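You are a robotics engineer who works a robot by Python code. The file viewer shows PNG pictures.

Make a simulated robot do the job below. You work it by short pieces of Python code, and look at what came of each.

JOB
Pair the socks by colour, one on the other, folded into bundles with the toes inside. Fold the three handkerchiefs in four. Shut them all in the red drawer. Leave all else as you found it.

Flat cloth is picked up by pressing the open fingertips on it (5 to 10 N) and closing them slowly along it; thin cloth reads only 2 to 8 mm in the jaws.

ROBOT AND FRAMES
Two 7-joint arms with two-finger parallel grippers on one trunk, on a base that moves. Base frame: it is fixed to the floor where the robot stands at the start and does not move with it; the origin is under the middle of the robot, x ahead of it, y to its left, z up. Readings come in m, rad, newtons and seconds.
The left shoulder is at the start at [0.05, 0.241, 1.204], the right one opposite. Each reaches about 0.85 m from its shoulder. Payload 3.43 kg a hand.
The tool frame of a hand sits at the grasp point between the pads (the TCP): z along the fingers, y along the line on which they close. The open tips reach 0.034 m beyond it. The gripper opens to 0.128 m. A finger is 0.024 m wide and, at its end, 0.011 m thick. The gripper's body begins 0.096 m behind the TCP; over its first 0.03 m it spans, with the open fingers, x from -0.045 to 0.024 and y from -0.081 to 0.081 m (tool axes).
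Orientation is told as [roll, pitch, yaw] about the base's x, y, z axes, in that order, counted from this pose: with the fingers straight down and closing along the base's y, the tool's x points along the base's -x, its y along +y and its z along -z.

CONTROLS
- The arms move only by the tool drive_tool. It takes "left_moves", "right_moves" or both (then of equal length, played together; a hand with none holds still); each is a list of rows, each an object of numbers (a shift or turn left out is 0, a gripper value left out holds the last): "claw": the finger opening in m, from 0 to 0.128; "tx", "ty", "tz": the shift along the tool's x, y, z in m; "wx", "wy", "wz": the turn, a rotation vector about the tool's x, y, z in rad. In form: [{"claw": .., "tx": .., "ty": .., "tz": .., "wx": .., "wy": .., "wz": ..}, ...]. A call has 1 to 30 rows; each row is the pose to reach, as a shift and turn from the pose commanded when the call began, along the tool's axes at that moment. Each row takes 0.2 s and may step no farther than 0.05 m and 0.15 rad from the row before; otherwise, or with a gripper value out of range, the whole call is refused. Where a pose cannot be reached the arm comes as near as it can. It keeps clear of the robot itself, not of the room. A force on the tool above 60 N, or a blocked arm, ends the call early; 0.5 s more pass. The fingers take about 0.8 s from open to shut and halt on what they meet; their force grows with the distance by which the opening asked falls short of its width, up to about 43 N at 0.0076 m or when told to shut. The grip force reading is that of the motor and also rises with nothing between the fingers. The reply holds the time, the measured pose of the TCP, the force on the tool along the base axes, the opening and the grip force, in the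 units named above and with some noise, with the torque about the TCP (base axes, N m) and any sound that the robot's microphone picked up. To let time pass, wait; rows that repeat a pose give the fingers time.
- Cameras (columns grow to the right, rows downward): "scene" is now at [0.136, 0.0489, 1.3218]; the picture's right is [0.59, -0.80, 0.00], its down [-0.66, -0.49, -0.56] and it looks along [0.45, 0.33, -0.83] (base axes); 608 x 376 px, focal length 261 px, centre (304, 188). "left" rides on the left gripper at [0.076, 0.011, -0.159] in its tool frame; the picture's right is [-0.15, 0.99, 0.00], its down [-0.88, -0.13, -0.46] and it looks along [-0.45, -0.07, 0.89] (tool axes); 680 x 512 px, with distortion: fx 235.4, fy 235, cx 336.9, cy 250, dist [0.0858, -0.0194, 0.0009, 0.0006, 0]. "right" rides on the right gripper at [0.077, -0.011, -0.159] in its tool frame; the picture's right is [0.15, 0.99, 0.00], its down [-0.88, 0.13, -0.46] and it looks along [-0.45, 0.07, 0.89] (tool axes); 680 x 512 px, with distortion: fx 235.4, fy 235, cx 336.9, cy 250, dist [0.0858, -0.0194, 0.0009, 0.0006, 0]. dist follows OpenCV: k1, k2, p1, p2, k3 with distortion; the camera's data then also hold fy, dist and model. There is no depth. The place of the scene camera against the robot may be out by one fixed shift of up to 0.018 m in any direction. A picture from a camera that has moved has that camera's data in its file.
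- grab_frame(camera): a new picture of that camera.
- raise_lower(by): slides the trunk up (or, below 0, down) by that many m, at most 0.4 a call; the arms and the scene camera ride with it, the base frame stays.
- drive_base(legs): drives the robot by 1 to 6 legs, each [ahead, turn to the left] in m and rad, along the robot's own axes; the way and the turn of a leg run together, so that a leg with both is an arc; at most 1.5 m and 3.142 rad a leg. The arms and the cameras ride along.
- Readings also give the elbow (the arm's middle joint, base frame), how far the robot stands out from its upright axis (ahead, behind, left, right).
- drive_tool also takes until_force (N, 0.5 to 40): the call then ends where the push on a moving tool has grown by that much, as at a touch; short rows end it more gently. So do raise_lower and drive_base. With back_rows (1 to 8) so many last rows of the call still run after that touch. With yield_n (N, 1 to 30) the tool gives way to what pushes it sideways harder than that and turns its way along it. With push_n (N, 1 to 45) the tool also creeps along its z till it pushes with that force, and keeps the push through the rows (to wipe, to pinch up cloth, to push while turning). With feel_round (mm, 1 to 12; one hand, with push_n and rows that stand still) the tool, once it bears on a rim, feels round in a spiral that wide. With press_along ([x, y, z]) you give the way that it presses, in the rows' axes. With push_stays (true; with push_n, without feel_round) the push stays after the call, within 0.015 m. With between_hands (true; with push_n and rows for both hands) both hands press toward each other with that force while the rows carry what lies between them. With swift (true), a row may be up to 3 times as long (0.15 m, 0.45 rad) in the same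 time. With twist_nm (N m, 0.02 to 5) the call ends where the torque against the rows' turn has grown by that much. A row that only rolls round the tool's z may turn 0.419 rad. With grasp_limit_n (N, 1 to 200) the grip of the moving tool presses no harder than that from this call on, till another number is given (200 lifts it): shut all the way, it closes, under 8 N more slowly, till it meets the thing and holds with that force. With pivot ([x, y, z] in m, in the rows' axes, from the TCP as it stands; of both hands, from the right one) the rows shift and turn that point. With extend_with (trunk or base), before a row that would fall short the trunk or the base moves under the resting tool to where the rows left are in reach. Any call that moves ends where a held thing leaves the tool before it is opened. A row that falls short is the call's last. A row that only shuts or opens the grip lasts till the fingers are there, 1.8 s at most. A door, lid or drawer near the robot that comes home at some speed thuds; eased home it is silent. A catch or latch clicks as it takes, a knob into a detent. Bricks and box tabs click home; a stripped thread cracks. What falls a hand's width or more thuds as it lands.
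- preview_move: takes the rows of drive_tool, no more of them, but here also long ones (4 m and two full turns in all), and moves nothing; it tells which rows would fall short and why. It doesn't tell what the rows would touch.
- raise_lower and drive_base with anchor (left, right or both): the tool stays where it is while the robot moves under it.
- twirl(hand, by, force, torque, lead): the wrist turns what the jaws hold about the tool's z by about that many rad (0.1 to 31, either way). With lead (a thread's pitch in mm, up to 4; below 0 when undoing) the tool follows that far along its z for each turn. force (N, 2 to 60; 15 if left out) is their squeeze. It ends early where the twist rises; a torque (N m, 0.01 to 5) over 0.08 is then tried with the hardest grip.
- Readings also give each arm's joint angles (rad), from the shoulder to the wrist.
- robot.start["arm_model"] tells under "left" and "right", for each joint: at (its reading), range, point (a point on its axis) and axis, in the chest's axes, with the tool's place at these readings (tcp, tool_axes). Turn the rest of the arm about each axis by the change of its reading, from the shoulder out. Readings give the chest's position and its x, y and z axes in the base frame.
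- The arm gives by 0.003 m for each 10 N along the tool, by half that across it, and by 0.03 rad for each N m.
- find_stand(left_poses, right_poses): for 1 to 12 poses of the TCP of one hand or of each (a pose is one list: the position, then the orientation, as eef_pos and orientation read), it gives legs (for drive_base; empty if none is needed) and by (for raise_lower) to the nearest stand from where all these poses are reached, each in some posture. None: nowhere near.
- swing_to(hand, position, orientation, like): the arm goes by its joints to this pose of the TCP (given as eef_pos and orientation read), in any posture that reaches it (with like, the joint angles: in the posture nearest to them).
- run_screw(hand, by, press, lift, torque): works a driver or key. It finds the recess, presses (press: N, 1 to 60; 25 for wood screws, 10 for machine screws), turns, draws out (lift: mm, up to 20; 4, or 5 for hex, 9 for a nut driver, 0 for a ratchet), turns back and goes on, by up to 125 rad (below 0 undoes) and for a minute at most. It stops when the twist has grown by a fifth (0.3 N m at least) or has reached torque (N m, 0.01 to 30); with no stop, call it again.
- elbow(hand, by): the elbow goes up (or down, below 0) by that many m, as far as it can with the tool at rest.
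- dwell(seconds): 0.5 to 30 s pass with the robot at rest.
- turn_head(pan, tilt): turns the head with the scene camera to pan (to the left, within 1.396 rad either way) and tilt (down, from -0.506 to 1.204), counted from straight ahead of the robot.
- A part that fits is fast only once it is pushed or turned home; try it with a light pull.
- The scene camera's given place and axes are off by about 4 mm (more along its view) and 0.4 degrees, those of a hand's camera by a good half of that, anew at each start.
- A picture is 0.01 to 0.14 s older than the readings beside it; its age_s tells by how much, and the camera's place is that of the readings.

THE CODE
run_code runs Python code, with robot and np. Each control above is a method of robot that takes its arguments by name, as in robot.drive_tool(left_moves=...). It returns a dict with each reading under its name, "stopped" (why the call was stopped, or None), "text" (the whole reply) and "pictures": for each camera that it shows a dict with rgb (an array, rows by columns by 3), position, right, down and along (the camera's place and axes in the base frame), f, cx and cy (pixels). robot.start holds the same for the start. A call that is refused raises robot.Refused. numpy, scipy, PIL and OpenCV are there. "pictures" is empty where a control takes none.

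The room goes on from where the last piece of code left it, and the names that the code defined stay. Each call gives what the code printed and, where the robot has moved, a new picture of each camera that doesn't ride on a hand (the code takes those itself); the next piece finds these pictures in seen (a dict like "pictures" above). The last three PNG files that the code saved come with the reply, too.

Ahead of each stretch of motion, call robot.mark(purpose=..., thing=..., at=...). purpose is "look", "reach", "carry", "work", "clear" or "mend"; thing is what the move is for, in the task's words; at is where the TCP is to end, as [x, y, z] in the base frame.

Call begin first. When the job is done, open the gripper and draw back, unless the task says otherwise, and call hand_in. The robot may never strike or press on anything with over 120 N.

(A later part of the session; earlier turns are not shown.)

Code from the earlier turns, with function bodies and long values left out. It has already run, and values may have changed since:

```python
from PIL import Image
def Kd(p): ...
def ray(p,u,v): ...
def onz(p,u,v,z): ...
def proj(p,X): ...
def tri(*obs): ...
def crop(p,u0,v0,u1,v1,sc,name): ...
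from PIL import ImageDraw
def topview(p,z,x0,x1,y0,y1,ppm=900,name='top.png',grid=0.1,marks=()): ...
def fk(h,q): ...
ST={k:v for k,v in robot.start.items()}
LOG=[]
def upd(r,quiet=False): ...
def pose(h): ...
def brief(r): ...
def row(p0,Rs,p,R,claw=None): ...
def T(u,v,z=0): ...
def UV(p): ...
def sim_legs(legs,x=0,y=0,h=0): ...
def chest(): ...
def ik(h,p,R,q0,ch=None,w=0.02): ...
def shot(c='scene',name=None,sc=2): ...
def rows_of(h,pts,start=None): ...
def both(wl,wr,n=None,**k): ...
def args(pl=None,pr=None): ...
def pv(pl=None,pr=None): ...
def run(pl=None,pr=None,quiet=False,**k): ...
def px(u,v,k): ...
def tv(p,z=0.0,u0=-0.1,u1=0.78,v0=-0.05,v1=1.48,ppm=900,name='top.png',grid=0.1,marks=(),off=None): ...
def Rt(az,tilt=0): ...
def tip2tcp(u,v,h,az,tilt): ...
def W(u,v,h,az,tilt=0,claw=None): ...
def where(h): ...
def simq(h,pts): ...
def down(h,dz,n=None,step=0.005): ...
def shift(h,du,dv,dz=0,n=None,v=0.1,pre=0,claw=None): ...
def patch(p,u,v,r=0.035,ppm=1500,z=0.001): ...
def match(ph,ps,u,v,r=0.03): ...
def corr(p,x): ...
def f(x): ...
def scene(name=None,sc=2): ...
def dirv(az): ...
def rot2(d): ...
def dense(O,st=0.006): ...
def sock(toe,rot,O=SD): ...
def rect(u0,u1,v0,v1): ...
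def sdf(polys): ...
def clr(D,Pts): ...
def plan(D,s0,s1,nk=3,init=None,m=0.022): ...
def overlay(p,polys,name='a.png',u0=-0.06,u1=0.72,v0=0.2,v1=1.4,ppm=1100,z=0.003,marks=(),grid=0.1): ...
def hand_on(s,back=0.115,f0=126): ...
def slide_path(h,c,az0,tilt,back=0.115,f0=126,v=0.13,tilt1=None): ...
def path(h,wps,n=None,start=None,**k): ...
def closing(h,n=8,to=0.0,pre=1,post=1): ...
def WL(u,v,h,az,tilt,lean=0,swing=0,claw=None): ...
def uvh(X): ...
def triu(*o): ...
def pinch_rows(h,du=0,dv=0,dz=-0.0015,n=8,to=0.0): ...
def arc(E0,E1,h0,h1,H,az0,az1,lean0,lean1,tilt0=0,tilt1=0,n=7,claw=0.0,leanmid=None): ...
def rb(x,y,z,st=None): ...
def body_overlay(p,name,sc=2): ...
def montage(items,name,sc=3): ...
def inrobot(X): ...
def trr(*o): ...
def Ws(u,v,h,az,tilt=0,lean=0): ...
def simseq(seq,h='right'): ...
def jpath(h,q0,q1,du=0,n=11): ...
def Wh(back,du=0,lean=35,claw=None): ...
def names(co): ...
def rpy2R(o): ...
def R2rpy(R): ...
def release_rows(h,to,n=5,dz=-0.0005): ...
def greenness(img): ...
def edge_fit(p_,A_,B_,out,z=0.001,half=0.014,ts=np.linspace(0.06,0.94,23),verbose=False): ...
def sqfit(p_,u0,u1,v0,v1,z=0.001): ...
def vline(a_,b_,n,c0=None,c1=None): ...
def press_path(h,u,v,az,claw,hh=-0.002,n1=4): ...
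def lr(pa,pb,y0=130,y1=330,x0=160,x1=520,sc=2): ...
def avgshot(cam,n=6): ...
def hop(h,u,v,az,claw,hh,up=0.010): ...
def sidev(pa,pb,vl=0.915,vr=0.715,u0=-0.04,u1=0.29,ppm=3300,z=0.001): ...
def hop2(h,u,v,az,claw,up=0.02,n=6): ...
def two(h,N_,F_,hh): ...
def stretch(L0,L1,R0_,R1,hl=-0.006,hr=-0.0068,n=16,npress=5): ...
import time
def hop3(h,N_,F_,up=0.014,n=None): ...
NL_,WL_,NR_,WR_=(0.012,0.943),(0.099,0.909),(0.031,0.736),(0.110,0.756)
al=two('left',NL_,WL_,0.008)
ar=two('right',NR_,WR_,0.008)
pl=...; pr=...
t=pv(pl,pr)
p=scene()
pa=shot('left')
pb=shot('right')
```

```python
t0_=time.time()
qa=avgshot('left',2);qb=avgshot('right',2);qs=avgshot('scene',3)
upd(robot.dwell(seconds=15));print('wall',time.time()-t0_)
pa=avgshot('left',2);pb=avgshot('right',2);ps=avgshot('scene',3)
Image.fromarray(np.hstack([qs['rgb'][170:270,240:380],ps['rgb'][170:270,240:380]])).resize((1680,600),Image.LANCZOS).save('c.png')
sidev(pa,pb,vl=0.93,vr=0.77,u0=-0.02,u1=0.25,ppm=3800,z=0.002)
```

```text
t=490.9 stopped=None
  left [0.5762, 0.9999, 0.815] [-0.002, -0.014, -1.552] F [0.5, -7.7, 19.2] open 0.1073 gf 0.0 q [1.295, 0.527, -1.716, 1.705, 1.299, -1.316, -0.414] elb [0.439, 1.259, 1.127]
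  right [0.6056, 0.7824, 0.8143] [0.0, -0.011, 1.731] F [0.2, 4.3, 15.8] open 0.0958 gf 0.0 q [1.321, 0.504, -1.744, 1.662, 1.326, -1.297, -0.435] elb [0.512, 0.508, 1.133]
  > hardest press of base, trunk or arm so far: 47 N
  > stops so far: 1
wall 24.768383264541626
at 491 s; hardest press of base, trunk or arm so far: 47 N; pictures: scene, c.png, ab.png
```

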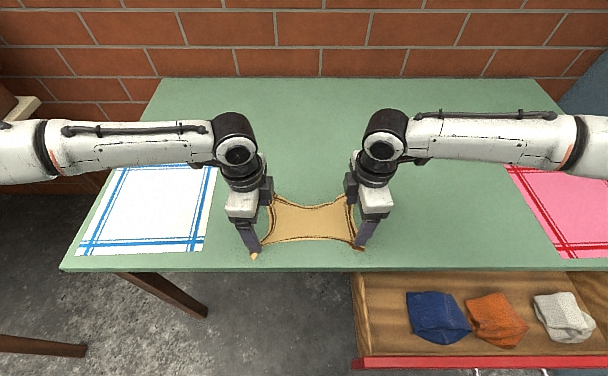

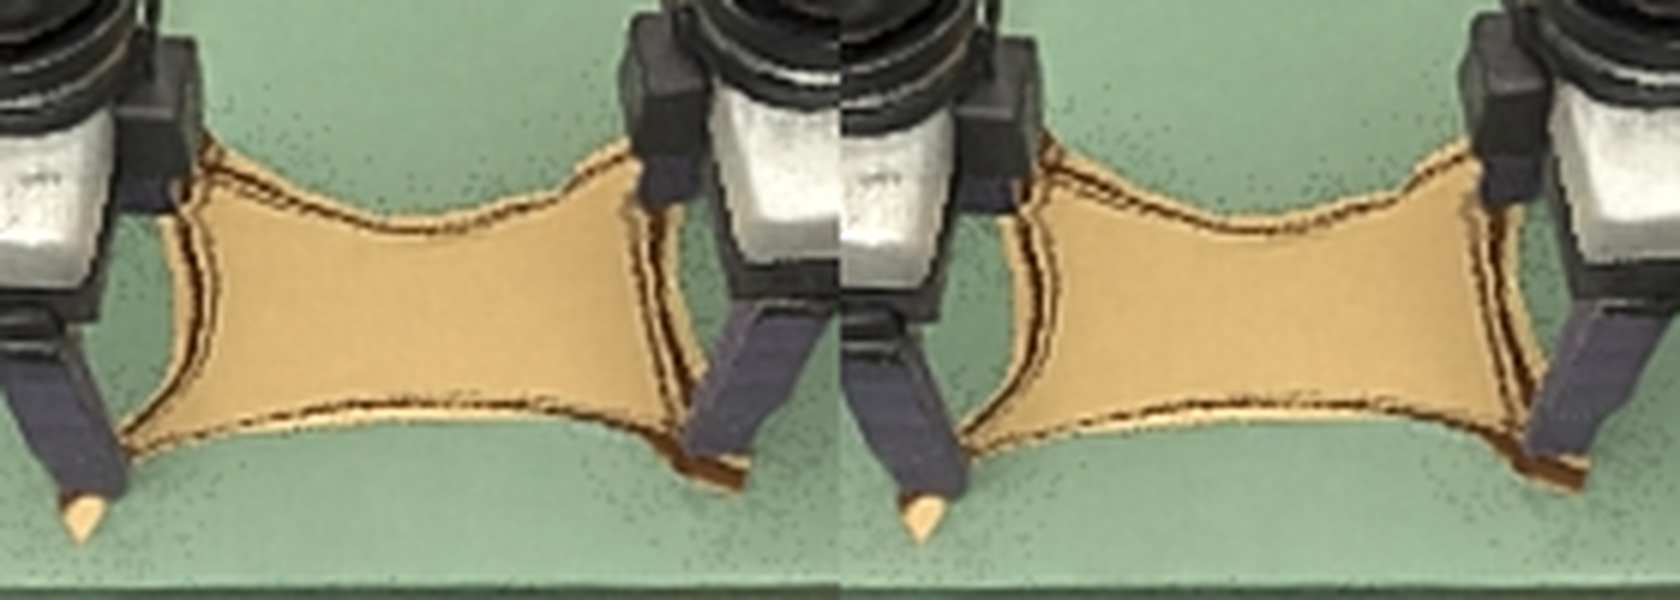

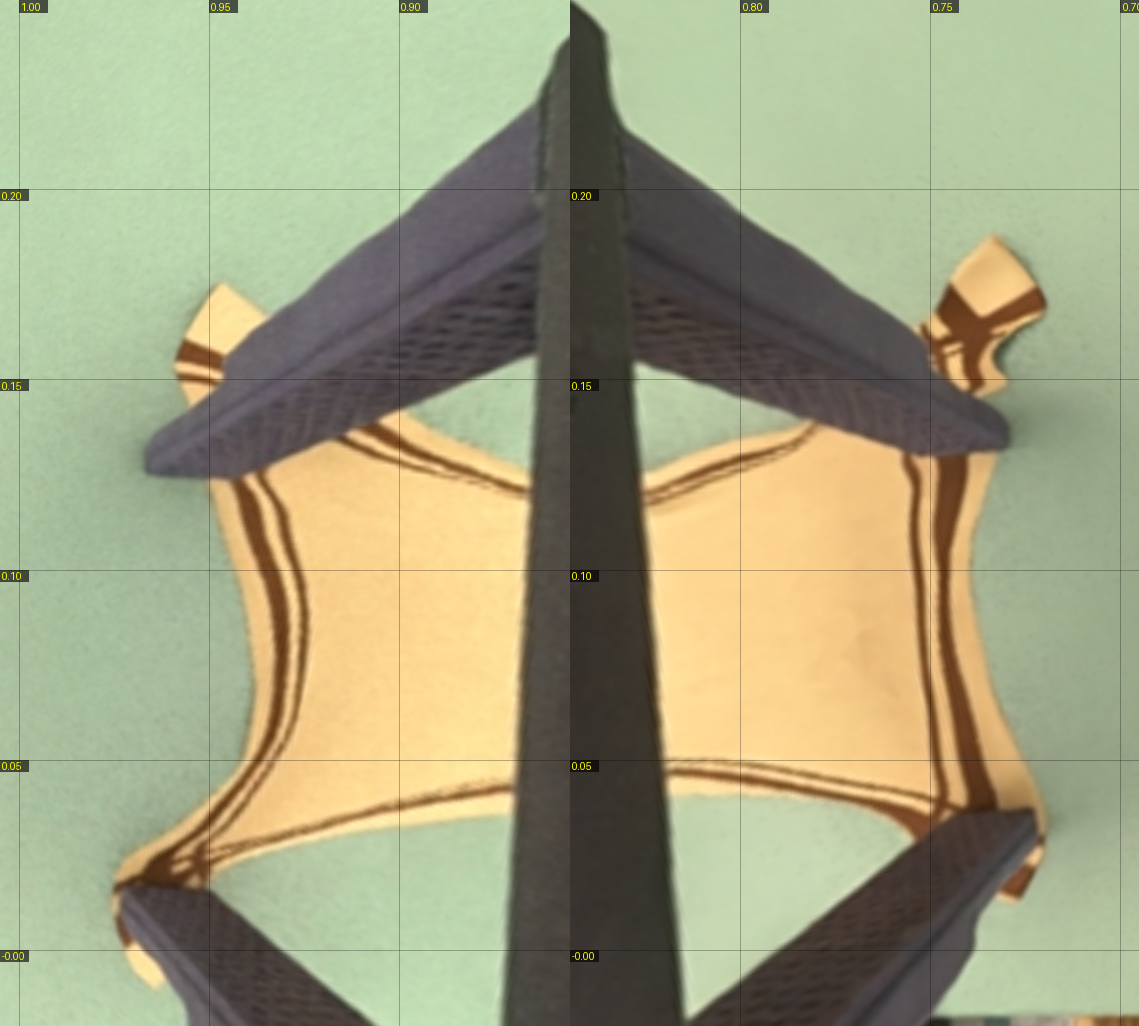

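```python
for vl_,vr_ in((0.898,0.786),(0.903,0.781),(0.91,0.775)):
    NL_,WL_,NR_,WR_=(0.05,vl_),(0.13,vl_),(0.053,vr_),(0.13,vr_)
    pl,pr=both(hop3('left',NL_,WL_),hop3('right',NR_,WR_),v=0.09,ease=False)
    t=pv(pl,pr)
    if 'short' not in t: break
if 'short' not in t: run(pl+pl[-1:],pr+pr[-1:],quiet=True)
print(where('left'),where('right'))
p=scene();crop(p,210,110,400,280,5,'c.png');pa=shot('left');pb=shot('right')
sidev(pa,pb,vl=0.90,vr=0.785,u0=-0.02,u1=0.22,ppm=4400,z=0.002)
```

```text
preview(5 rows): every row is in reach
[0.0901 0.9021 0.0099] [0.091  0.7845 0.0116]
at 493 s; hardest press of base, trunk or arm so far: 47 N; pictures: scene, c.png, ab.png
```

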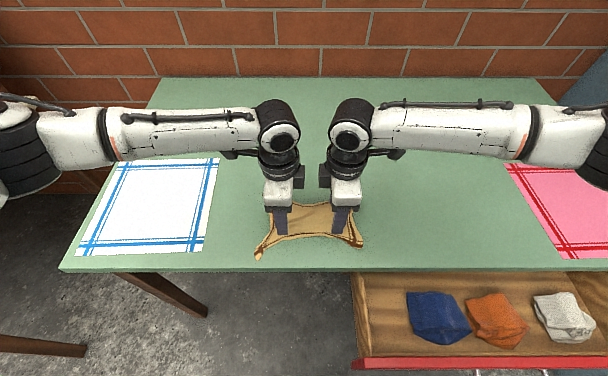

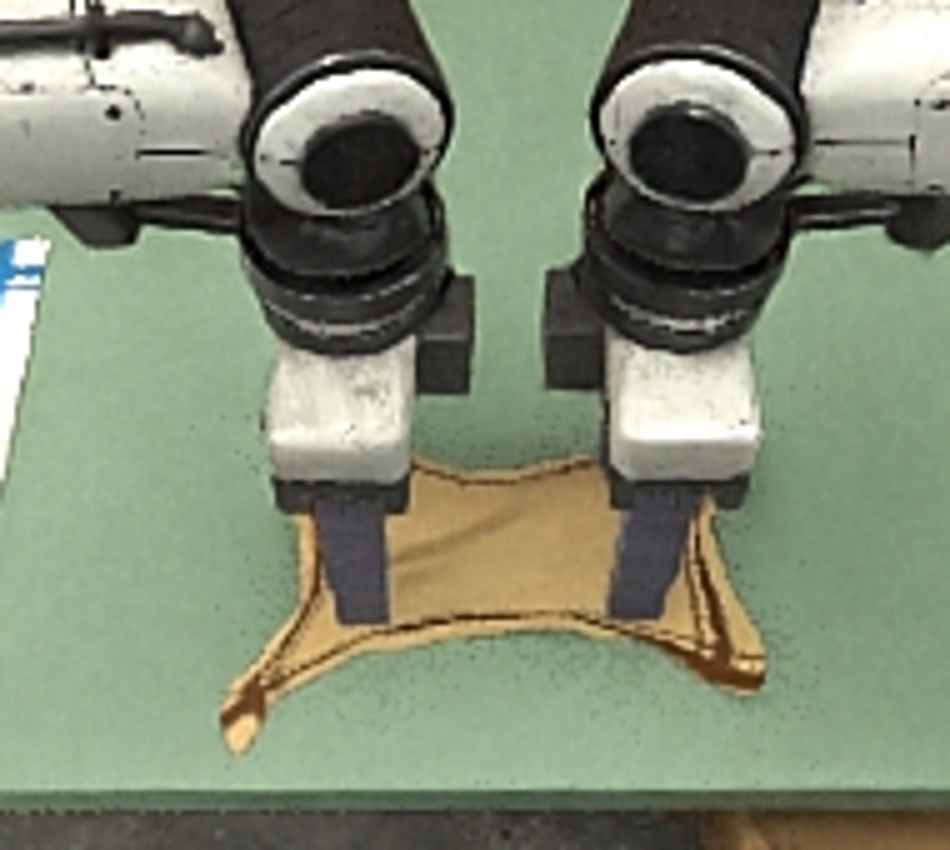

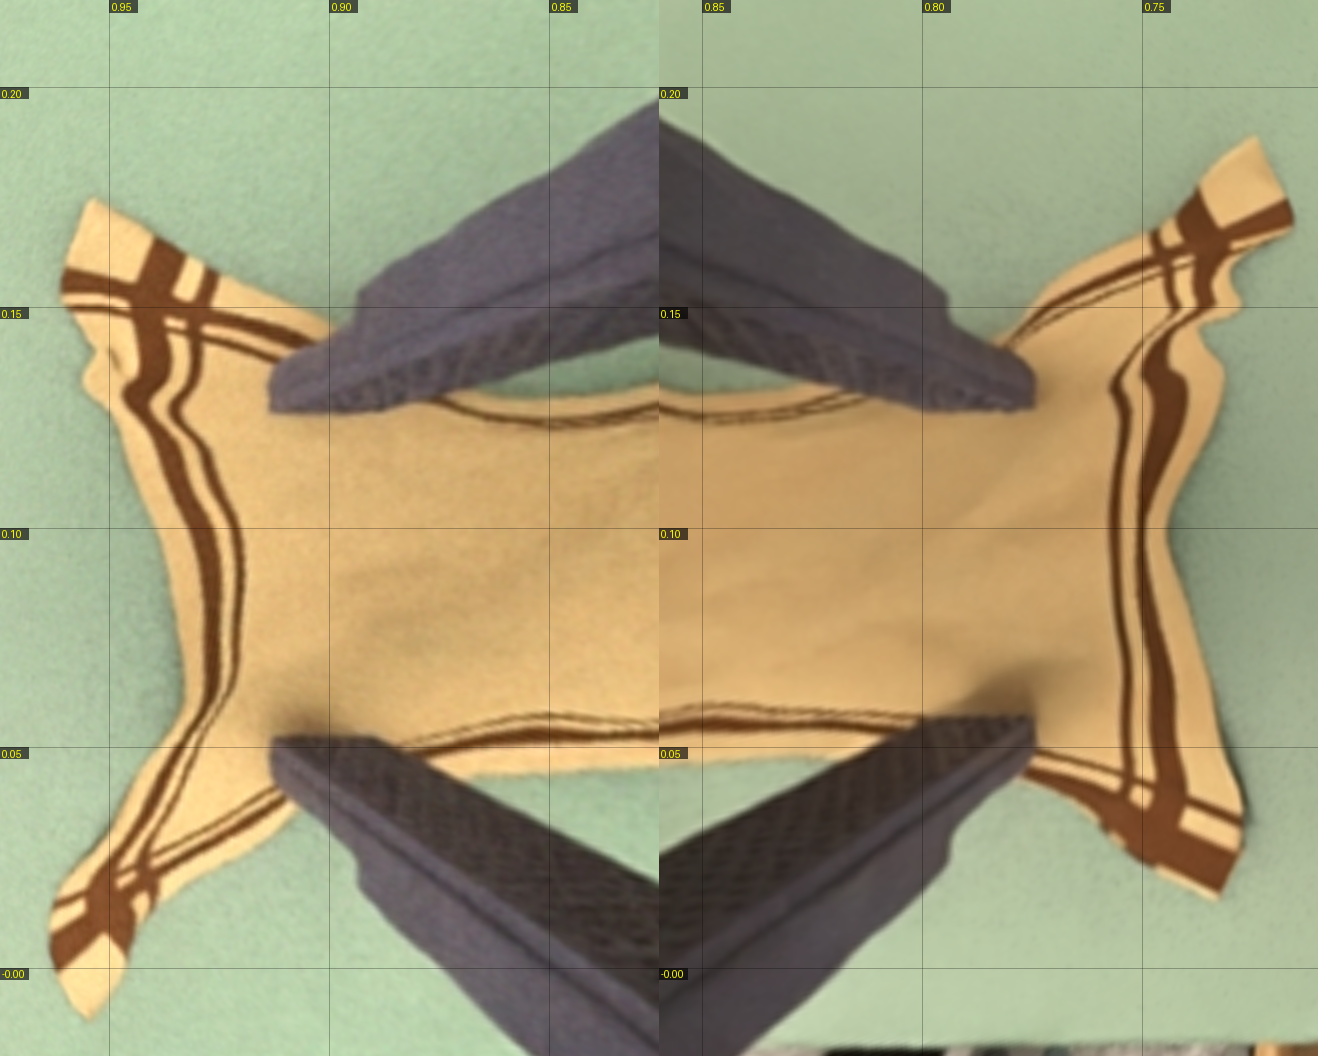

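```python
NL_,WL_,NR_,WR_=(0.049,0.899),(0.130,0.899),(0.054,0.786),(0.131,0.786)
pl,pr=stretch([NL_,WL_],[(0.035,0.907),(0.174,0.907)],[NR_,WR_],[(0.037,0.778),(0.176,0.778)],hl=-0.0085,hr=-0.009,n=14,npress=4)
t=pv(pl,pr)
if 'short' not in t: run(pl,pr)
print(where('left'),where('right'))
p=scene();crop(p,210,110,400,280,5,'c.png');pa=shot('left');pb=shot('right')
sidev(pa,pb,vl=0.90,vr=0.785,u0=-0.02,u1=0.24,ppm=4000,z=0.002)
```

```text
preview(21 rows): every row is in reach
t=496.9 stopped=None
  left [0.6084, 0.9446, 0.815] [0.0, -0.005, -1.482] F [-0.7, -0.7, 20.3] open 0.1044 gf 0.1 q [1.292, 0.319, -1.688, 1.487, 1.323, -1.344, -0.361] elb [0.467, 1.201, 1.121]
  right [0.6195, 0.8304, 0.8142] [0.0, -0.004, 1.649] F [0.1, 2.9, 23.4] open 0.1026 gf 0.0 q [1.318, 0.344, -1.726, 1.503, 1.346, -1.318, -0.354] elb [0.524, 0.5571, 1.128]
  > left joints allow a turn about the tool's z of: [2.618, -3.491]
  > right joints allow a turn about the tool's z of: [3.491, -2.618]
  > hardest press of base, trunk or arm so far: 47 N
  > stops so far: 1
[0.0983 0.8999 0.001 ] [9.990e-02 7.846e-01 2.000e-04]
at 498 s; hardest press of base, trunk or arm so far: 47 N; pictures: scene, c.png, ab.png
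```

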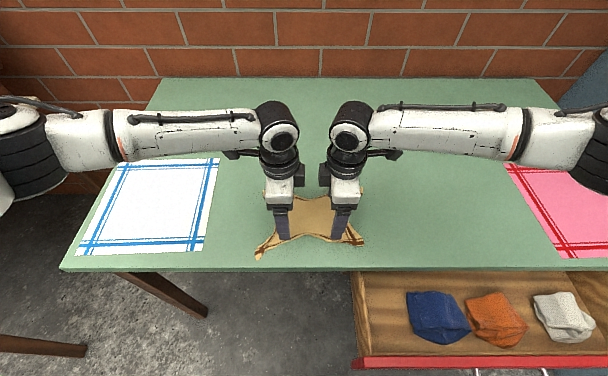

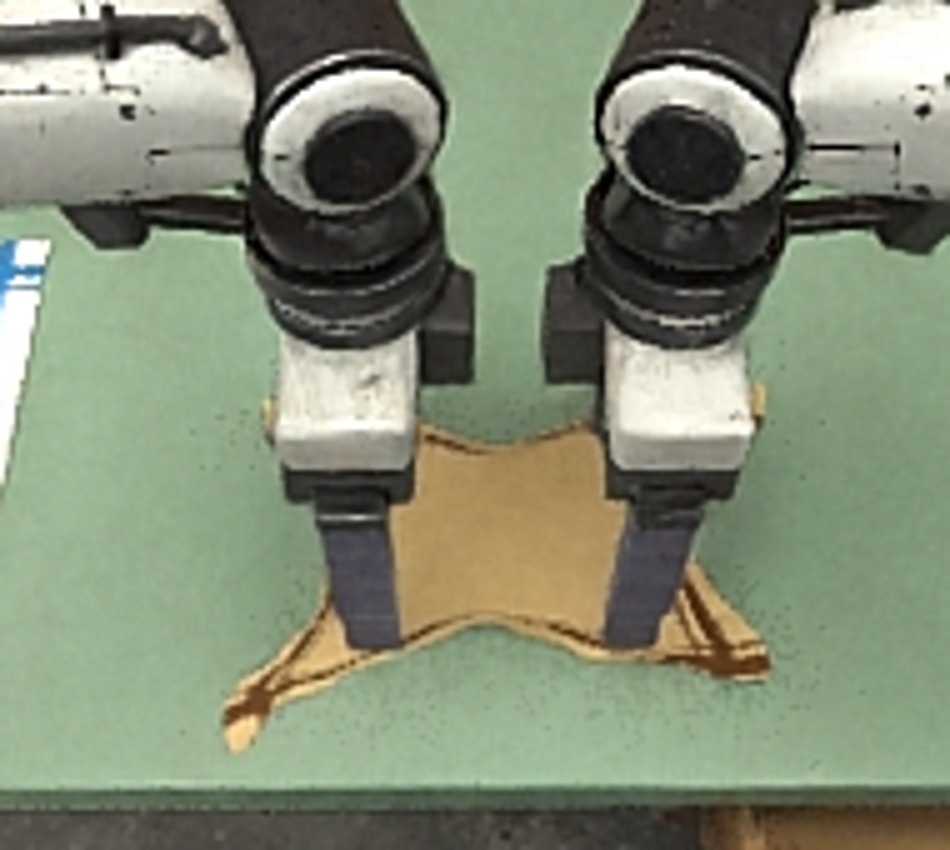

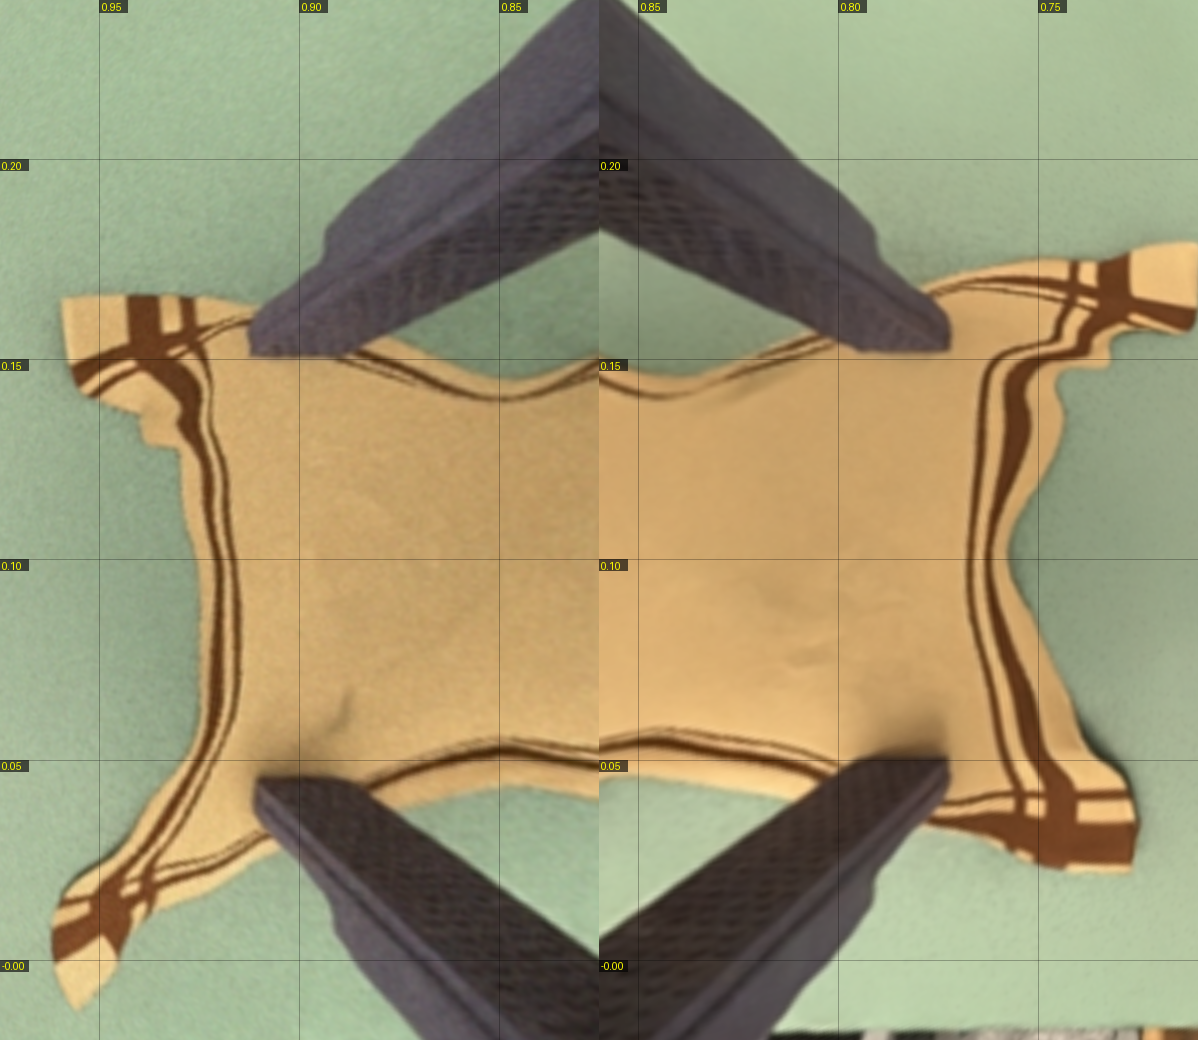

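```python
print(LOG[-1]); print([ (round(x_['claw'],3),round(x_['tx'],4),round(x_['ty'],4),round(x_['tz'],4)) for x_ in args(pl,pr)['left_moves']])
```

```text
clock: 496.9
left_eef_pos: [0.6084, 0.9446, 0.815]
left_orientation: [0.0, -0.005, -1.482]
left_force: [-0.7, -0.7, 20.3]
left_mean force: [-1.18, -0.71, 20.35]
left_ft_torque: [0.1, -0.19, 0.07]
left_opening: 0.1044
left_gripper_force: 0.1
left_joint angles: [1.292, 0.319, -1.688, 1.487, 1.323, -1.344, -0.361]
left_elbow: [0.467, 1.201, 1.121]
right_eef_pos: [0.6195, 0.8304, 0.8142]
right_orientation: [0.0, -0.004, 1.649]
right_force: [0.1, 2.9, 23.4]
right_mean force: [-0.09, 2.87, 23.42]
right_ft_torque: [-0.36, 0.19, -0.1]
right_opening: 0.1026
right_gripper_force: 0.0
right_joint angles: [1.318, 0.344, -1.726, 1.503, 1.346, -1.318, -0.354]
right_elbow: [0.524, 0.5571, 1.128]
left joints allow a turn about the tool's z of: [2.618, -3.491]
right joints allow a turn about the tool's z of: [3.491, -2.618]
trunk travel left (down, up): [-0.377, 0.025]
robot x, y, heading: [0.1586, 0.8527, 0.091]
stands out: [0.53, 0.28, 0.38, 0.39]
chest position: [0.1558, 0.8515, 1.2057]
chest axes: [[0.996, 0.0894, 0.0028], [-0.0894, 0.996, 0.0002], [-0.0028, -0.0004, 1.0]]
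head pan, tilt: [0.0, 0.949]
hardest press of base, trunk or arm so far: 47 N
stops so far: 1
[(0.07, 0.0027, -0.0084, -0.0043), (0.07, 0.0016, -0.0086, 0.0003), (0.07, 0.0006, -0.0087, 0.0049), (0.07, -0.0004, -0.0088, 0.0095), (0.07, -0.0004, -0.0088, 0.0095), (0.074, 0.0001, -0.0077, 0.0095), (0.078, 0.0007, -0.0067, 0.0095), (0.082, 0.0013, -0.0056, 0.0095), (0.087, 0.0018, -0.0045, 0.0095), (0.091, 0.0024, -0.0034, 0.0095), (0.095, 0.0029, -0.0024, 0.0095), (0.099, 0.0035, -0.0013, 0.0095), (0.103, 0.0041, -0.0002, 0.0095), (0.107, 0.0046, 0.0008, 0.0095), (0.111, 0.0052, 0.0019, 0.0095), (0.116, 0.0058, 0.003, 0.0095), (0.12, 0.0063, 0.0041, 0.0095), (0.124, 0.0069, 0.0052, 0.0095), (0.128, 0.0075, 0.0062, 0.0095), (0.128, 0.0075, 0.0062, 0.0095), (0.128, 0.0075, 0.0062, 0.0095)]
at 498 s; hardest press of base, trunk or arm so far: 47 N; pictures: none, as the robot has not moved
```

```python
gl=pose('left');gr=pose('right')
pl=[(gl[0]+[0,0,0.001*i],gl[1],0.128) for i in (1,2,3,4,4,4,4)];pr=[(gr[0]+[0,0,0.00125*i],gr[1],0.128) for i in (1,2,3,4,4,4,4)]
run(pl,pr);print(where('left'),where('right'))
pa=shot('left');pb=shot('right');sidev(pa,pb,vl=0.90,vr=0.785,u0=-0.02,u1=0.24,ppm=3000,z=0.002);Image.open('ab.png').save('ab0.png')
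run(shift('left',0,0,0.022,n=4),shift('right',0,0,0.022,n=4),quiet=True)
p=scene();crop(p,210,110,400,280,4,'c.png');pa=shot('left');pb=shot('right');sidev(pa,pb,vl=0.90,vr=0.785,u0=-0.02,u1=0.24,ppm=3000,z=0.002)
```

```text
t=501.2 stopped=None
  left [0.6084, 0.9446, 0.8151] [0.0, -0.007, -1.484] F [-0.8, -0.3, 13.1] open 0.1051 gf 0.0 q [1.292, 0.319, -1.688, 1.487, 1.323, -1.344, -0.363] elb [0.467, 1.201, 1.121]
  right [0.6196, 0.8304, 0.8142] [0.0, -0.004, 1.649] F [0.6, 1.7, 11.9] open 0.103 gf 0.2 q [1.318, 0.344, -1.726, 1.503, 1.346, -1.318, -0.354] elb [0.524, 0.5571, 1.128]
  > left joints allow a turn about the tool's z of: [2.618, -3.491]
  > right joints allow a turn about the tool's z of: [3.491, -2.618]
  > hardest press of base, trunk or arm so far: 47 N
  > stops so far: 1
[0.0983 0.9    0.0011] [1.000e-01 7.845e-01 2.000e-04]
at 505 s; hardest press of base, trunk or arm so far: 47 N; pictures: scene, ab0.png, c.png, ab.png
```

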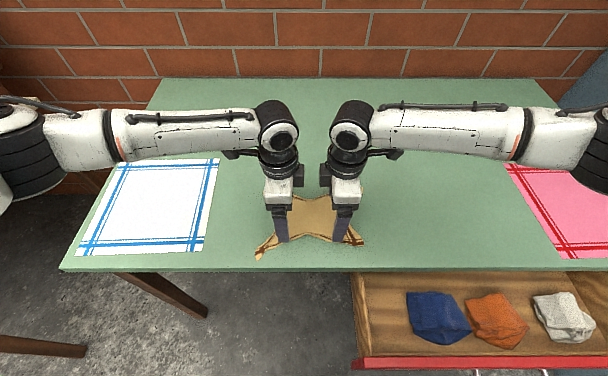

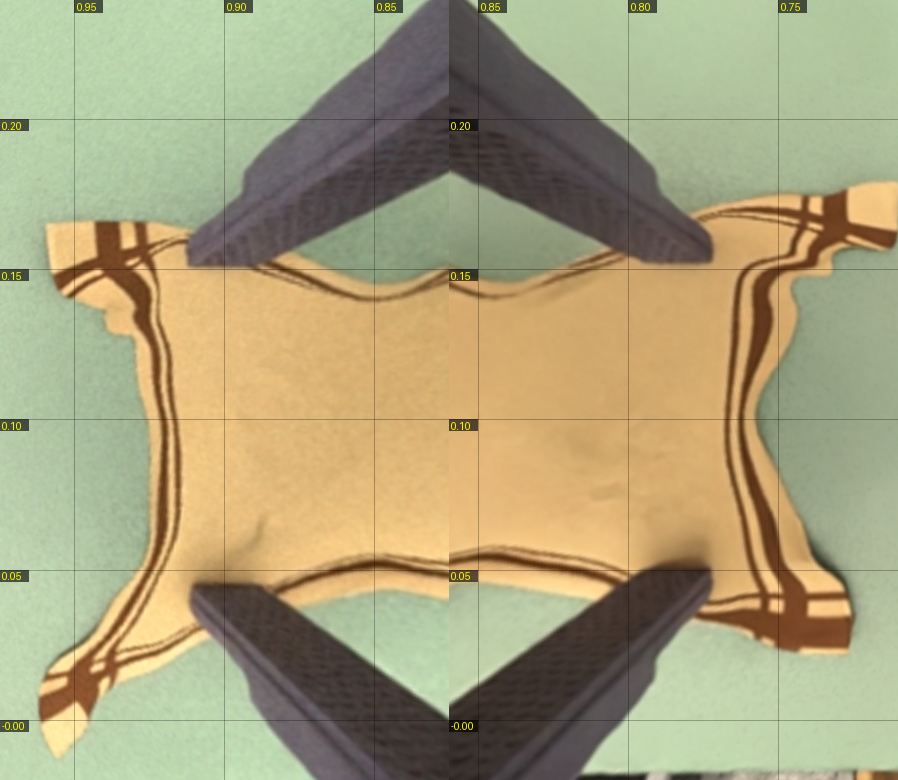

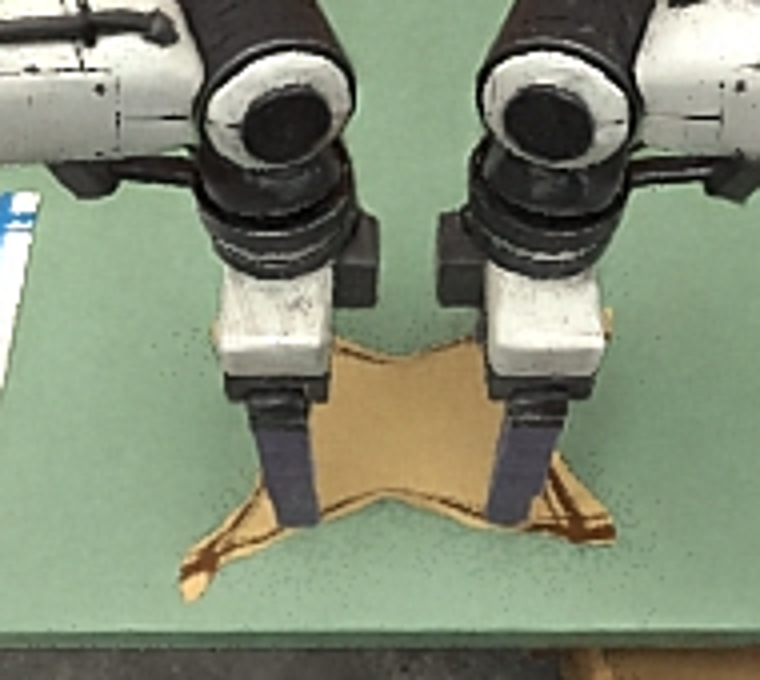

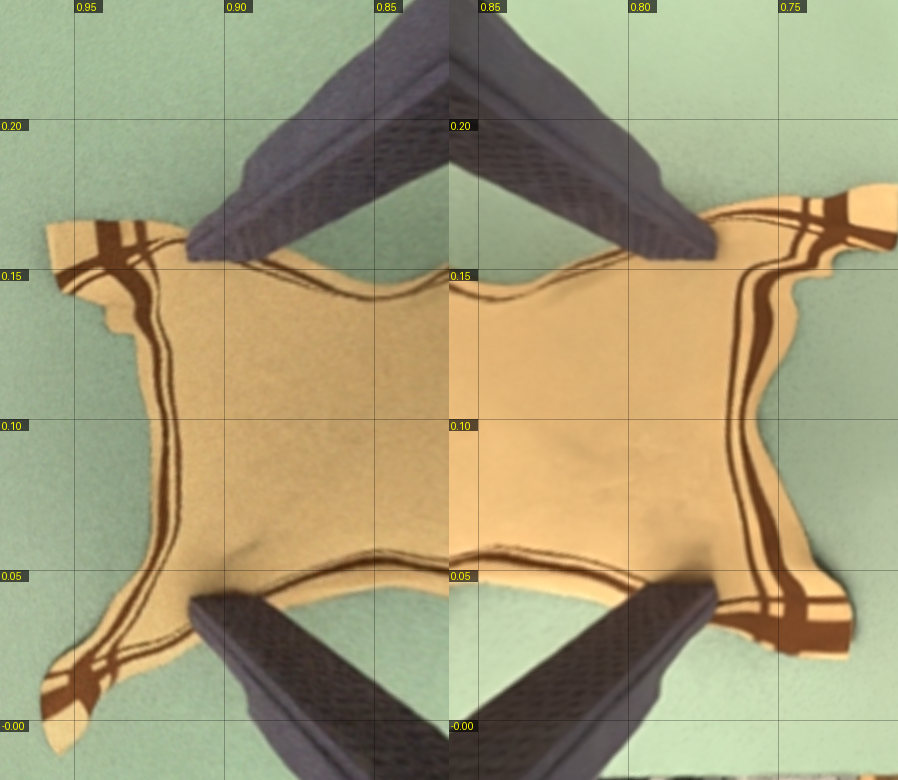

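```python
print(LOG[-1]);print(where('left'),where('right'))
lr(pa,pb,130,330,200,480,2.6)
```

```text
clock: 504.2
left_eef_pos: [0.6078, 0.9451, 0.8157]
left_orientation: [-0.004, -0.007, -1.487]
left_force: [-0.4, 0.0, 0.5]
left_ft_torque: [-0.01, -0.18, 0.01]
left_opening: 0.1098
left_gripper_force: 0.1
left_joint angles: [1.292, 0.323, -1.686, 1.491, 1.326, -1.347, -0.368]
left_elbow: [0.466, 1.201, 1.121]
right_eef_pos: [0.619, 0.8293, 0.815]
right_orientation: [0.003, 0.0, 1.655]
right_force: [0.7, 1.1, 1.4]
right_ft_torque: [-0.29, 0.04, -0.12]
right_opening: 0.108
right_gripper_force: 0.1
right_joint angles: [1.318, 0.344, -1.724, 1.504, 1.347, -1.325, -0.36]
right_elbow: [0.524, 0.556, 1.128]
left joints allow a turn about the tool's z of: [2.618, -3.84]
right joints allow a turn about the tool's z of: [3.84, -2.618]
trunk travel left (down, up): [-0.377, 0.025]
robot x, y, heading: [0.1586, 0.8527, 0.091]
stands out: [0.53, 0.28, 0.38, 0.39]
chest position: [0.1559, 0.8515, 1.2056]
chest axes: [[0.996, 0.0894, 0.0027], [-0.0894, 0.996, 0.0002], [-0.0026, -0.0005, 1.0]]
head pan, tilt: [0.0, 0.949]
hardest press of base, trunk or arm so far: 47 N
stops so far: 1
[0.0976 0.9006 0.0017] [0.0992 0.7838 0.001 ]
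at 505 s; hardest press of base, trunk or arm so far: 47 N; pictures: lr.png
```

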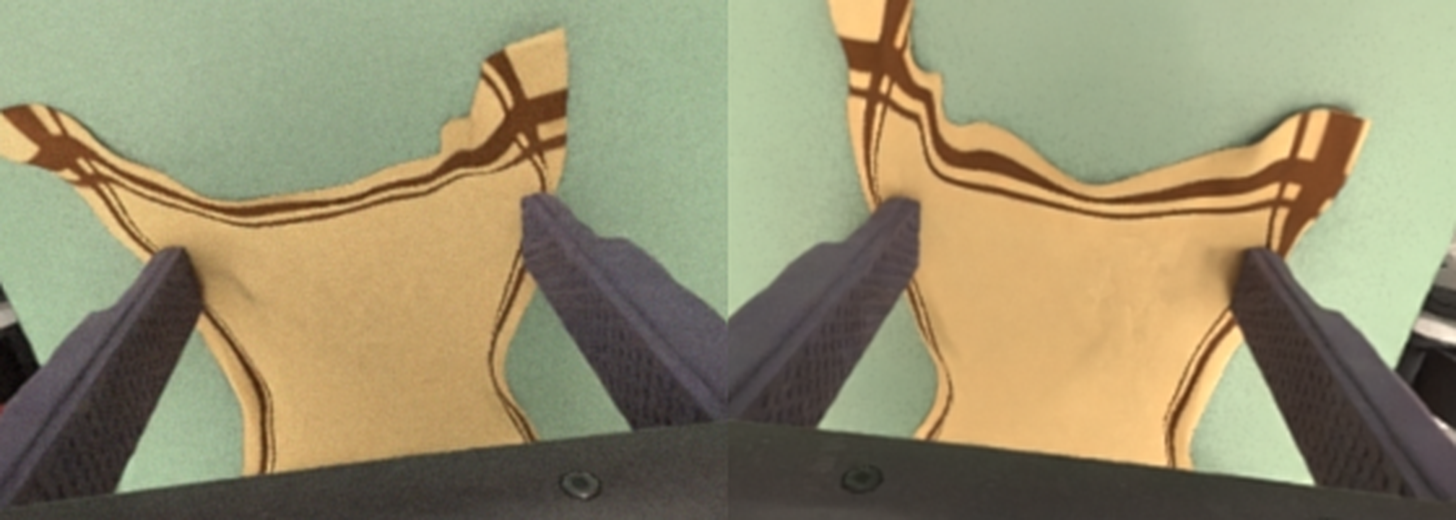

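```python
print(ST.get('stopped')); print([k_ for k_ in ST])
pl,pr=both([W(0.098,0.905,0.025,-90,0)],[W(0.099,0.779,0.025,90,0)],n=4,ease=False)
print(args(pl,pr));pv(pl,pr)
for x_ in LOG[-4:-1]: print([l_ for l_ in x_.split('\n') if 'clock' in l_ or 'short' in l_ or 'stop' in l_ or 'row' in l_])
```

```text
None
['stopped', 'text', 'clock', 'left_eef_pos', 'left_orientation', 'left_force', 'left_ft_torque', 'left_opening', 'left_gripper_force', 'left_joint angles', 'left_elbow', 'right_eef_pos', 'right_orientation', 'right_force', 'right_ft_torque', 'right_opening', 'right_gripper_force', 'right_joint angles', 'right_elbow', 'trunk travel left (down, up)', 'robot x, y, heading', 'stands out', 'chest position', 'chest axes', 'head pan, tilt', 'pictures', 'arm_model', "left joints allow a turn about the tool's z of", "right joints allow a turn about the tool's z of", 'the right forearm leant on something, up to 21 N', 'stops so far', 'stopped in row 4 (right hand)', 'the right forearm leant on something, up to 4 N', 'stopped in row 7 (right hand)', 'stopped in row 5 (right hand)', 'stopped in row 4 (left hand)', 'left_mean force', 'right_mean force', 'stopped in row 5 (left hand)', 'stopped in row 6 (right hand)', 'the trunk leant on something, up to 48 N', 'hardest press of base, trunk or arm so far', 'the trunk leant on something, up to 47 N', 'stopped in row 16 (right hand)', 'stopped in row 8 (right hand)', 'stopped in row 10 (right hand)', 'stopped in row 13 (right hand)']
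{'left_moves': [{'tx': 0.00119, 'ty': 4e-05, 'tz': -0.00583, 'wx': -0.001, 'wy': 0.00175, 'wz': 0.0002}, {'tx': 0.00237, 'ty': 8e-05, 'tz': -0.01167, 'wx': -0.002, 'wy': 0.0035, 'wz': 0.00039}, {'tx': 0.00356, 'ty': 0.00011, 'tz': -0.0175, 'wx': -0.003, 'wy': 0.00525, 'wz': 0.00059}, {'tx': 0.00474, 'ty': 0.00015, 'tz': -0.02333, 'wx': -0.004, 'wy': 0.007, 'wz': 0.00078}], 'right_moves': [{'tx': 0.00119, 'ty': 0.0001, 'tz': -0.006, 'wx': 0.00075, 'wy': -0.0, 'wz': 0.0003}, {'tx': 0.00238, 'ty': 0.0002, 'tz': -0.012, 'wx': 0.0015, 'wy': -0.0, 'wz': 0.0006}, {'tx': 0.00357, 'ty': 0.0003, 'tz': -0.018, 'wx': 0.00225, 'wy': -0.0, 'wz': 0.0009}, {'tx': 0.00476, 'ty': 0.0004, 'tz': -0.024, 'wx': 0.003, 'wy': -0.0, 'wz': 0.0012}]}
preview(4 rows): every row is in reach
['clock: 492.6', 'stops so far: 1']
['clock: 496.9', 'stops so far: 1']
['clock: 501.2', 'stops so far: 1']
at 507 s; hardest press of base, trunk or arm so far: 47 N; pictures: scene
```

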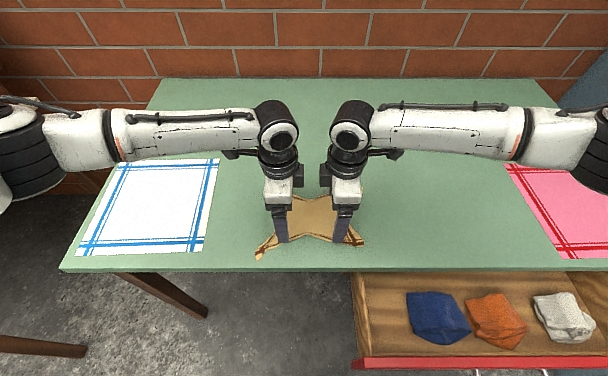

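```python
upd(robot.dwell(seconds=0.5));print(where('left'),where('right'))
pa=shot('left');pb=shot('right');lr(pa,pb,130,330,200,480,2.6)
```

```text
t=509.6 stopped=None
  left [0.606, 0.9462, 0.8174] [-0.011, -0.004, -1.491] F [-0.5, -0.2, 0.1] open 0.1159 gf 0.0 q [1.295, 0.326, -1.684, 1.496, 1.332, -1.356, -0.37] elb [0.466, 1.202, 1.121]
  right [0.6173, 0.8276, 0.8167] [0.011, 0.005, 1.658] F [0.1, 0.9, 0.6] open 0.1138 gf 0.1 q [1.321, 0.347, -1.721, 1.51, 1.356, -1.335, -0.363] elb [0.524, 0.555, 1.129]
  > hardest press of base, trunk or arm so far: 47 N
  > stops so far: 1
[0.0957 0.9016 0.0034] [0.0971 0.7825 0.0027]
at 510 s; hardest press of base, trunk or arm so far: 47 N; pictures: scene, lr.png
```

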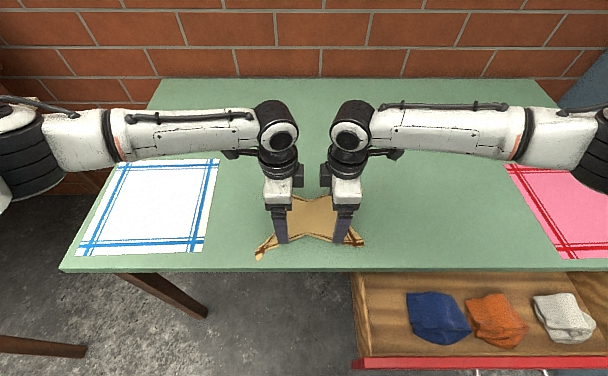

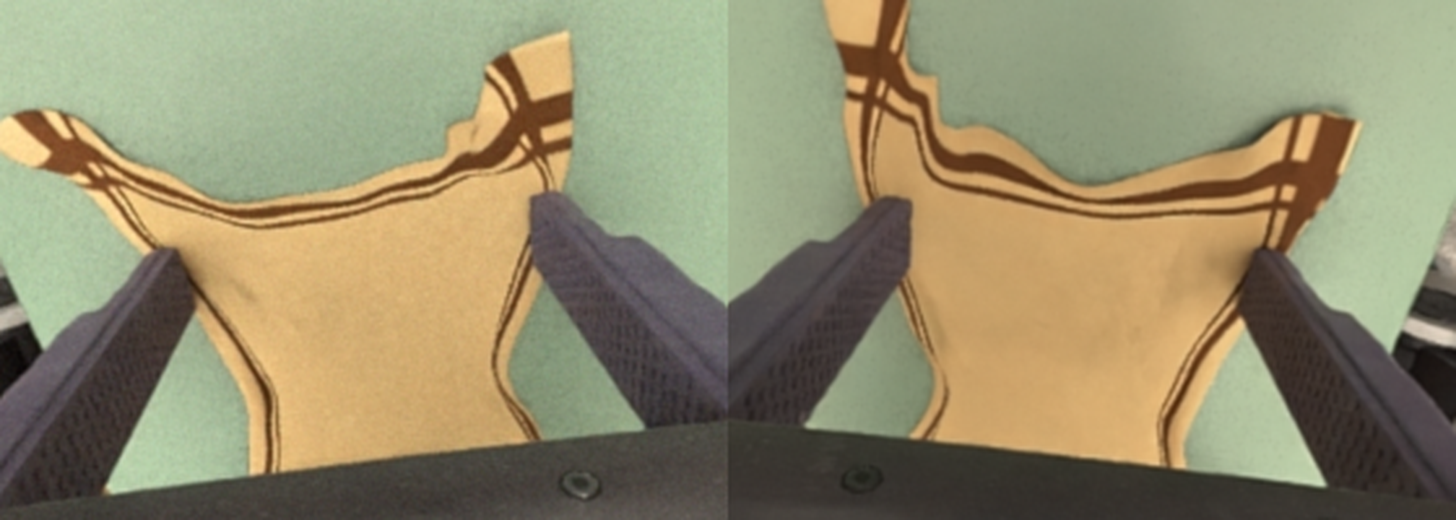

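```python
for i_ in range(4):
    t0_=time.time();upd(robot.dwell(seconds=2),True)
    print(ST['clock'],where('left'),where('right'),ST['left_opening'],ST['right_opening'],ST['left_force'],ST['right_force'],round(time.time()-t0_,1))
pa=shot('left');pb=shot('right');lr(pa,pb,130,330,200,480,2.6)
```

```text
514.0 [0.0933 0.9037 0.0074] [0.0944 0.7803 0.0068] 0.1264 0.1256 [0.8, 0.5, 0.3] [1.6, -0.8, 2.9] 6.8
516.0 [0.0952 0.9051 0.0103] [0.0965 0.7795 0.0102] 0.1278 0.1278 [0.2, 1.3, 0.8] [1.9, -0.2, 1.2] 2.2
518.0 [0.1053 0.9075 0.0145] [0.107  0.7778 0.0152] 0.1282 0.1282 [1.9, -0.4, 0.2] [1.2, -0.1, 2.4] 1.8
520.0 [0.1052 0.9074 0.0163] [0.107  0.7778 0.0169] 0.1282 0.1282 [2.0, -0.4, 0.1] [1.2, -0.1, 2.4] 0.4
at 520 s; hardest press of base, trunk or arm so far: 47 N; pictures: scene, lr.png
```

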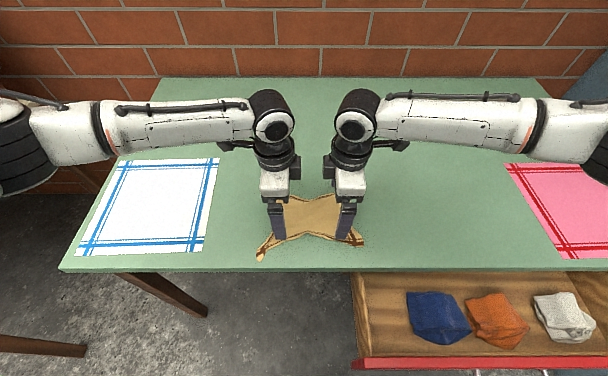

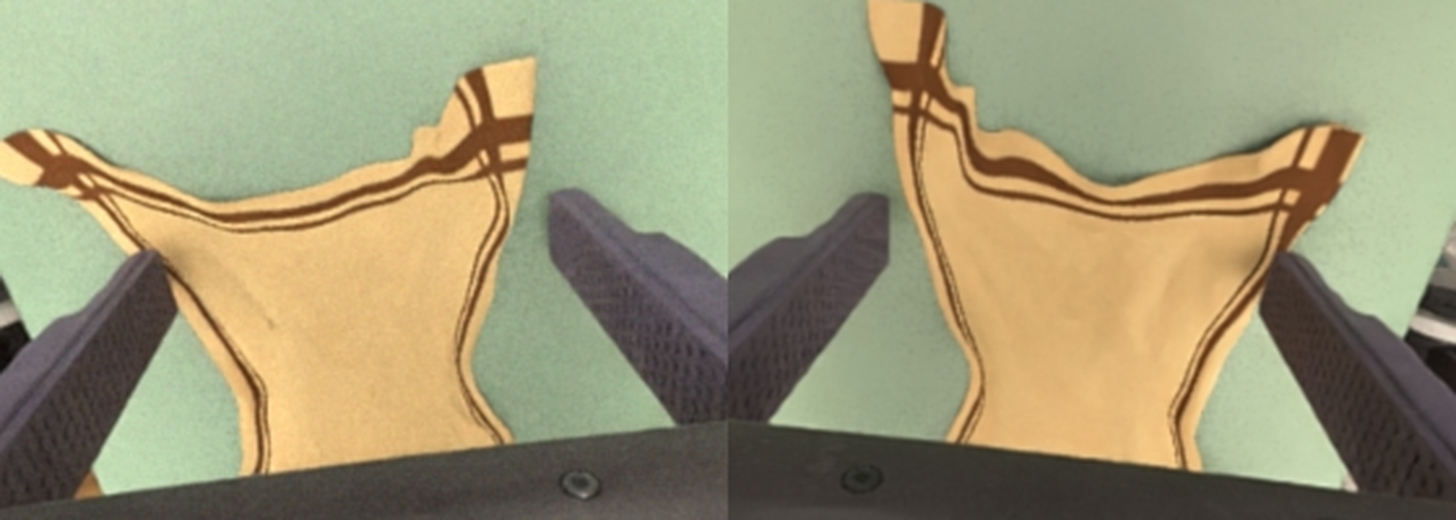

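```python
import scipy.sparse as sps, scipy.sparse.linalg as spl
class Net:
    def __init__(s,n=14,L=0.265,diag='alt',wd=1.0,kcap=30.0):
        s.n=n;g=np.linspace(0,L,n);s.M=np.array([(a,b) for a in g for b in g]);E=[];w=[]
        ix=lambda i,j:i*n+j
        for i in range(n):
            for j in range(n):
                if i+1<n:E.append((ix(i,j),ix(i+1,j)));w.append(1)
                if j+1<n:E.append((ix(i,j),ix(i,j+1)));w.append(1)
                if i+1<n and j+1<n:
                    d1=diag in('both','d1') or(diag=='alt' and (i+j)%2==0);d2=diag in('both','d2') or(diag=='alt' and (i+j)%2==1)
                    if d1:E.append((ix(i,j),ix(i+1,j+1)));w.append(wd)
                    if d2:E.append((ix(i+1,j),ix(i,j+1)));w.append(wd)
        s.E=np.array(E);s.w=np.array(w,float);s.L0=np.linalg.norm(s.M[s.E[:,0]]-s.M[s.E[:,1]],axis=1);s.X=s.M.copy();s.kcap=kcap
    def step(s,idx,dx,iso=0.01):
        N=len(s.X);d=s.X[s.E[:,1]]-s.X[s.E[:,0]];l=np.linalg.norm(d,axis=1)+1e-9;t=d/l[:,None];m=len(l)
        r=np.repeat(np.arange(m),4);c_=np.c_[2*s.E[:,0],2*s.E[:,0]+1,2*s.E[:,1],2*s.E[:,1]+1].ravel()
        B=sps.csr_matrix((np.c_[-t,t].ravel(),(r,c_)),shape=(m,2*N));nn=np.c_[-t[:,1],t[:,0]];Bn=sps.csr_matrix((np.c_[-nn,nn].ravel(),(r,c_)),shape=(m,2*N))
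        ex=np.maximum(l-s.L0,0);k=s.kcap*(ex>0)
        K=B.T@sps.diags(s.w+k)@B+Bn.T@sps.diags(iso+s.kcap*ex/l)@Bn+1e-7*sps.eye(2*N);f=-B.T@(s.kcap*ex)
        fx=np.c_[2*idx,2*idx+1].ravel();fr=np.setdiff1d(np.arange(2*N),fx);u=np.zeros(2*N);u[fx]=dx.ravel();K=K.tocsr()
        u[fr]=spl.spsolve(K[fr][:,fr].tocsc(),f[fr]-K[fr][:,fx]@u[fx]);s.X+=u.reshape(-1,2)
    def op(s,pads,n=25,hold=0,r=0.013,iso=0.01):
        idx=[];D=[]
        for a_,b_ in pads:
            dist=np.linalg.norm(s.X-np.array(a_),axis=1);ii=np.where(dist<=max(r,dist.min()+1e-9))[0];idx+=list(ii);D+=[np.array(b_)-np.array(a_)]*len(ii)
        idx=np.array(idx);D=np.array(D)
        for i in range(n): s.step(idx,D/n,iso)
        for i in range(hold): s.step(idx,D*0,iso)
    def area(s):
        G=s.X.reshape(s.n,s.n,2);P=np.r_[G[0,:-1],G[:-1,-1],G[-1,:0:-1],G[:0:-1,0]];return abs(np.sum(P[:,0]*np.roll(P[:,1],-1)-P[:,1]*np.roll(P[:,0],-1)))/2
    def img(s,ppm=1100):
        im=Image.new('RGB',(int(.36*ppm),int(.34*ppm)),'white');d=ImageDraw.Draw(im);f=lambda q:((1.02-q[1])*ppm,(0.3-q[0])*ppm);G=s.X.reshape(s.n,s.n,2)
        for i in range(s.n): d.line([f(q) for q in G[i]],fill='black');d.line([f(q) for q in G[:,i]],fill='black')
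        d.text((2,2),'%.4f'%s.area(),fill='red');return np.array(im)
def start_state(**k):
    s=Net(**k);s.X[:,0]=np.interp(s.M[:,0],[0,0.04,0.225,0.265],[0.025,0.065,0.18,0.215]);s.X[:,1]=0.716+s.M[:,1]*0.245/0.265;return s
rows_=[]
for dg,iso in(('alt',0.01),('both',0.01),('d1',0.01)):
    s_=start_state(diag=dg);ims=[s_.img()]
    s_.op([((0.2,0.947),(0.238,0.957)),((0.045,0.731),(0.008,0.722))],iso=iso);ims.append(s_.img())
    G=s_.X.reshape(14,14,2);print(dg,G[0,-1].round(3),G[-1,0].round(3))
    a_=G[0,-1]+(0.008,-0.01);b_=G[-1,0]+(-0.008,0.01)
    s_.op([(a_,(0.014,0.962)),(b_,(0.24,0.723))],iso=iso);ims.append(s_.img());G=s_.X.reshape(14,14,2);print(G[0,0].round(3),G[-1,-1].round(3))
    rows_.append(np.hstack(ims))
Image.fromarray(np.vstack(rows_)).save('sim.png')
```

```text
alt [0.041 0.959] [0.198 0.719]
[0.019 0.714] [0.235 0.971]
both [0.035 0.96 ] [0.204 0.718]
[0.01  0.714] [0.243 0.971]
d1 [0.054 0.952] [0.184 0.727]
[0.02  0.711] [0.233 0.972]
at 520 s; hardest press of base, trunk or arm so far: 47 N; pictures: sim.png
```

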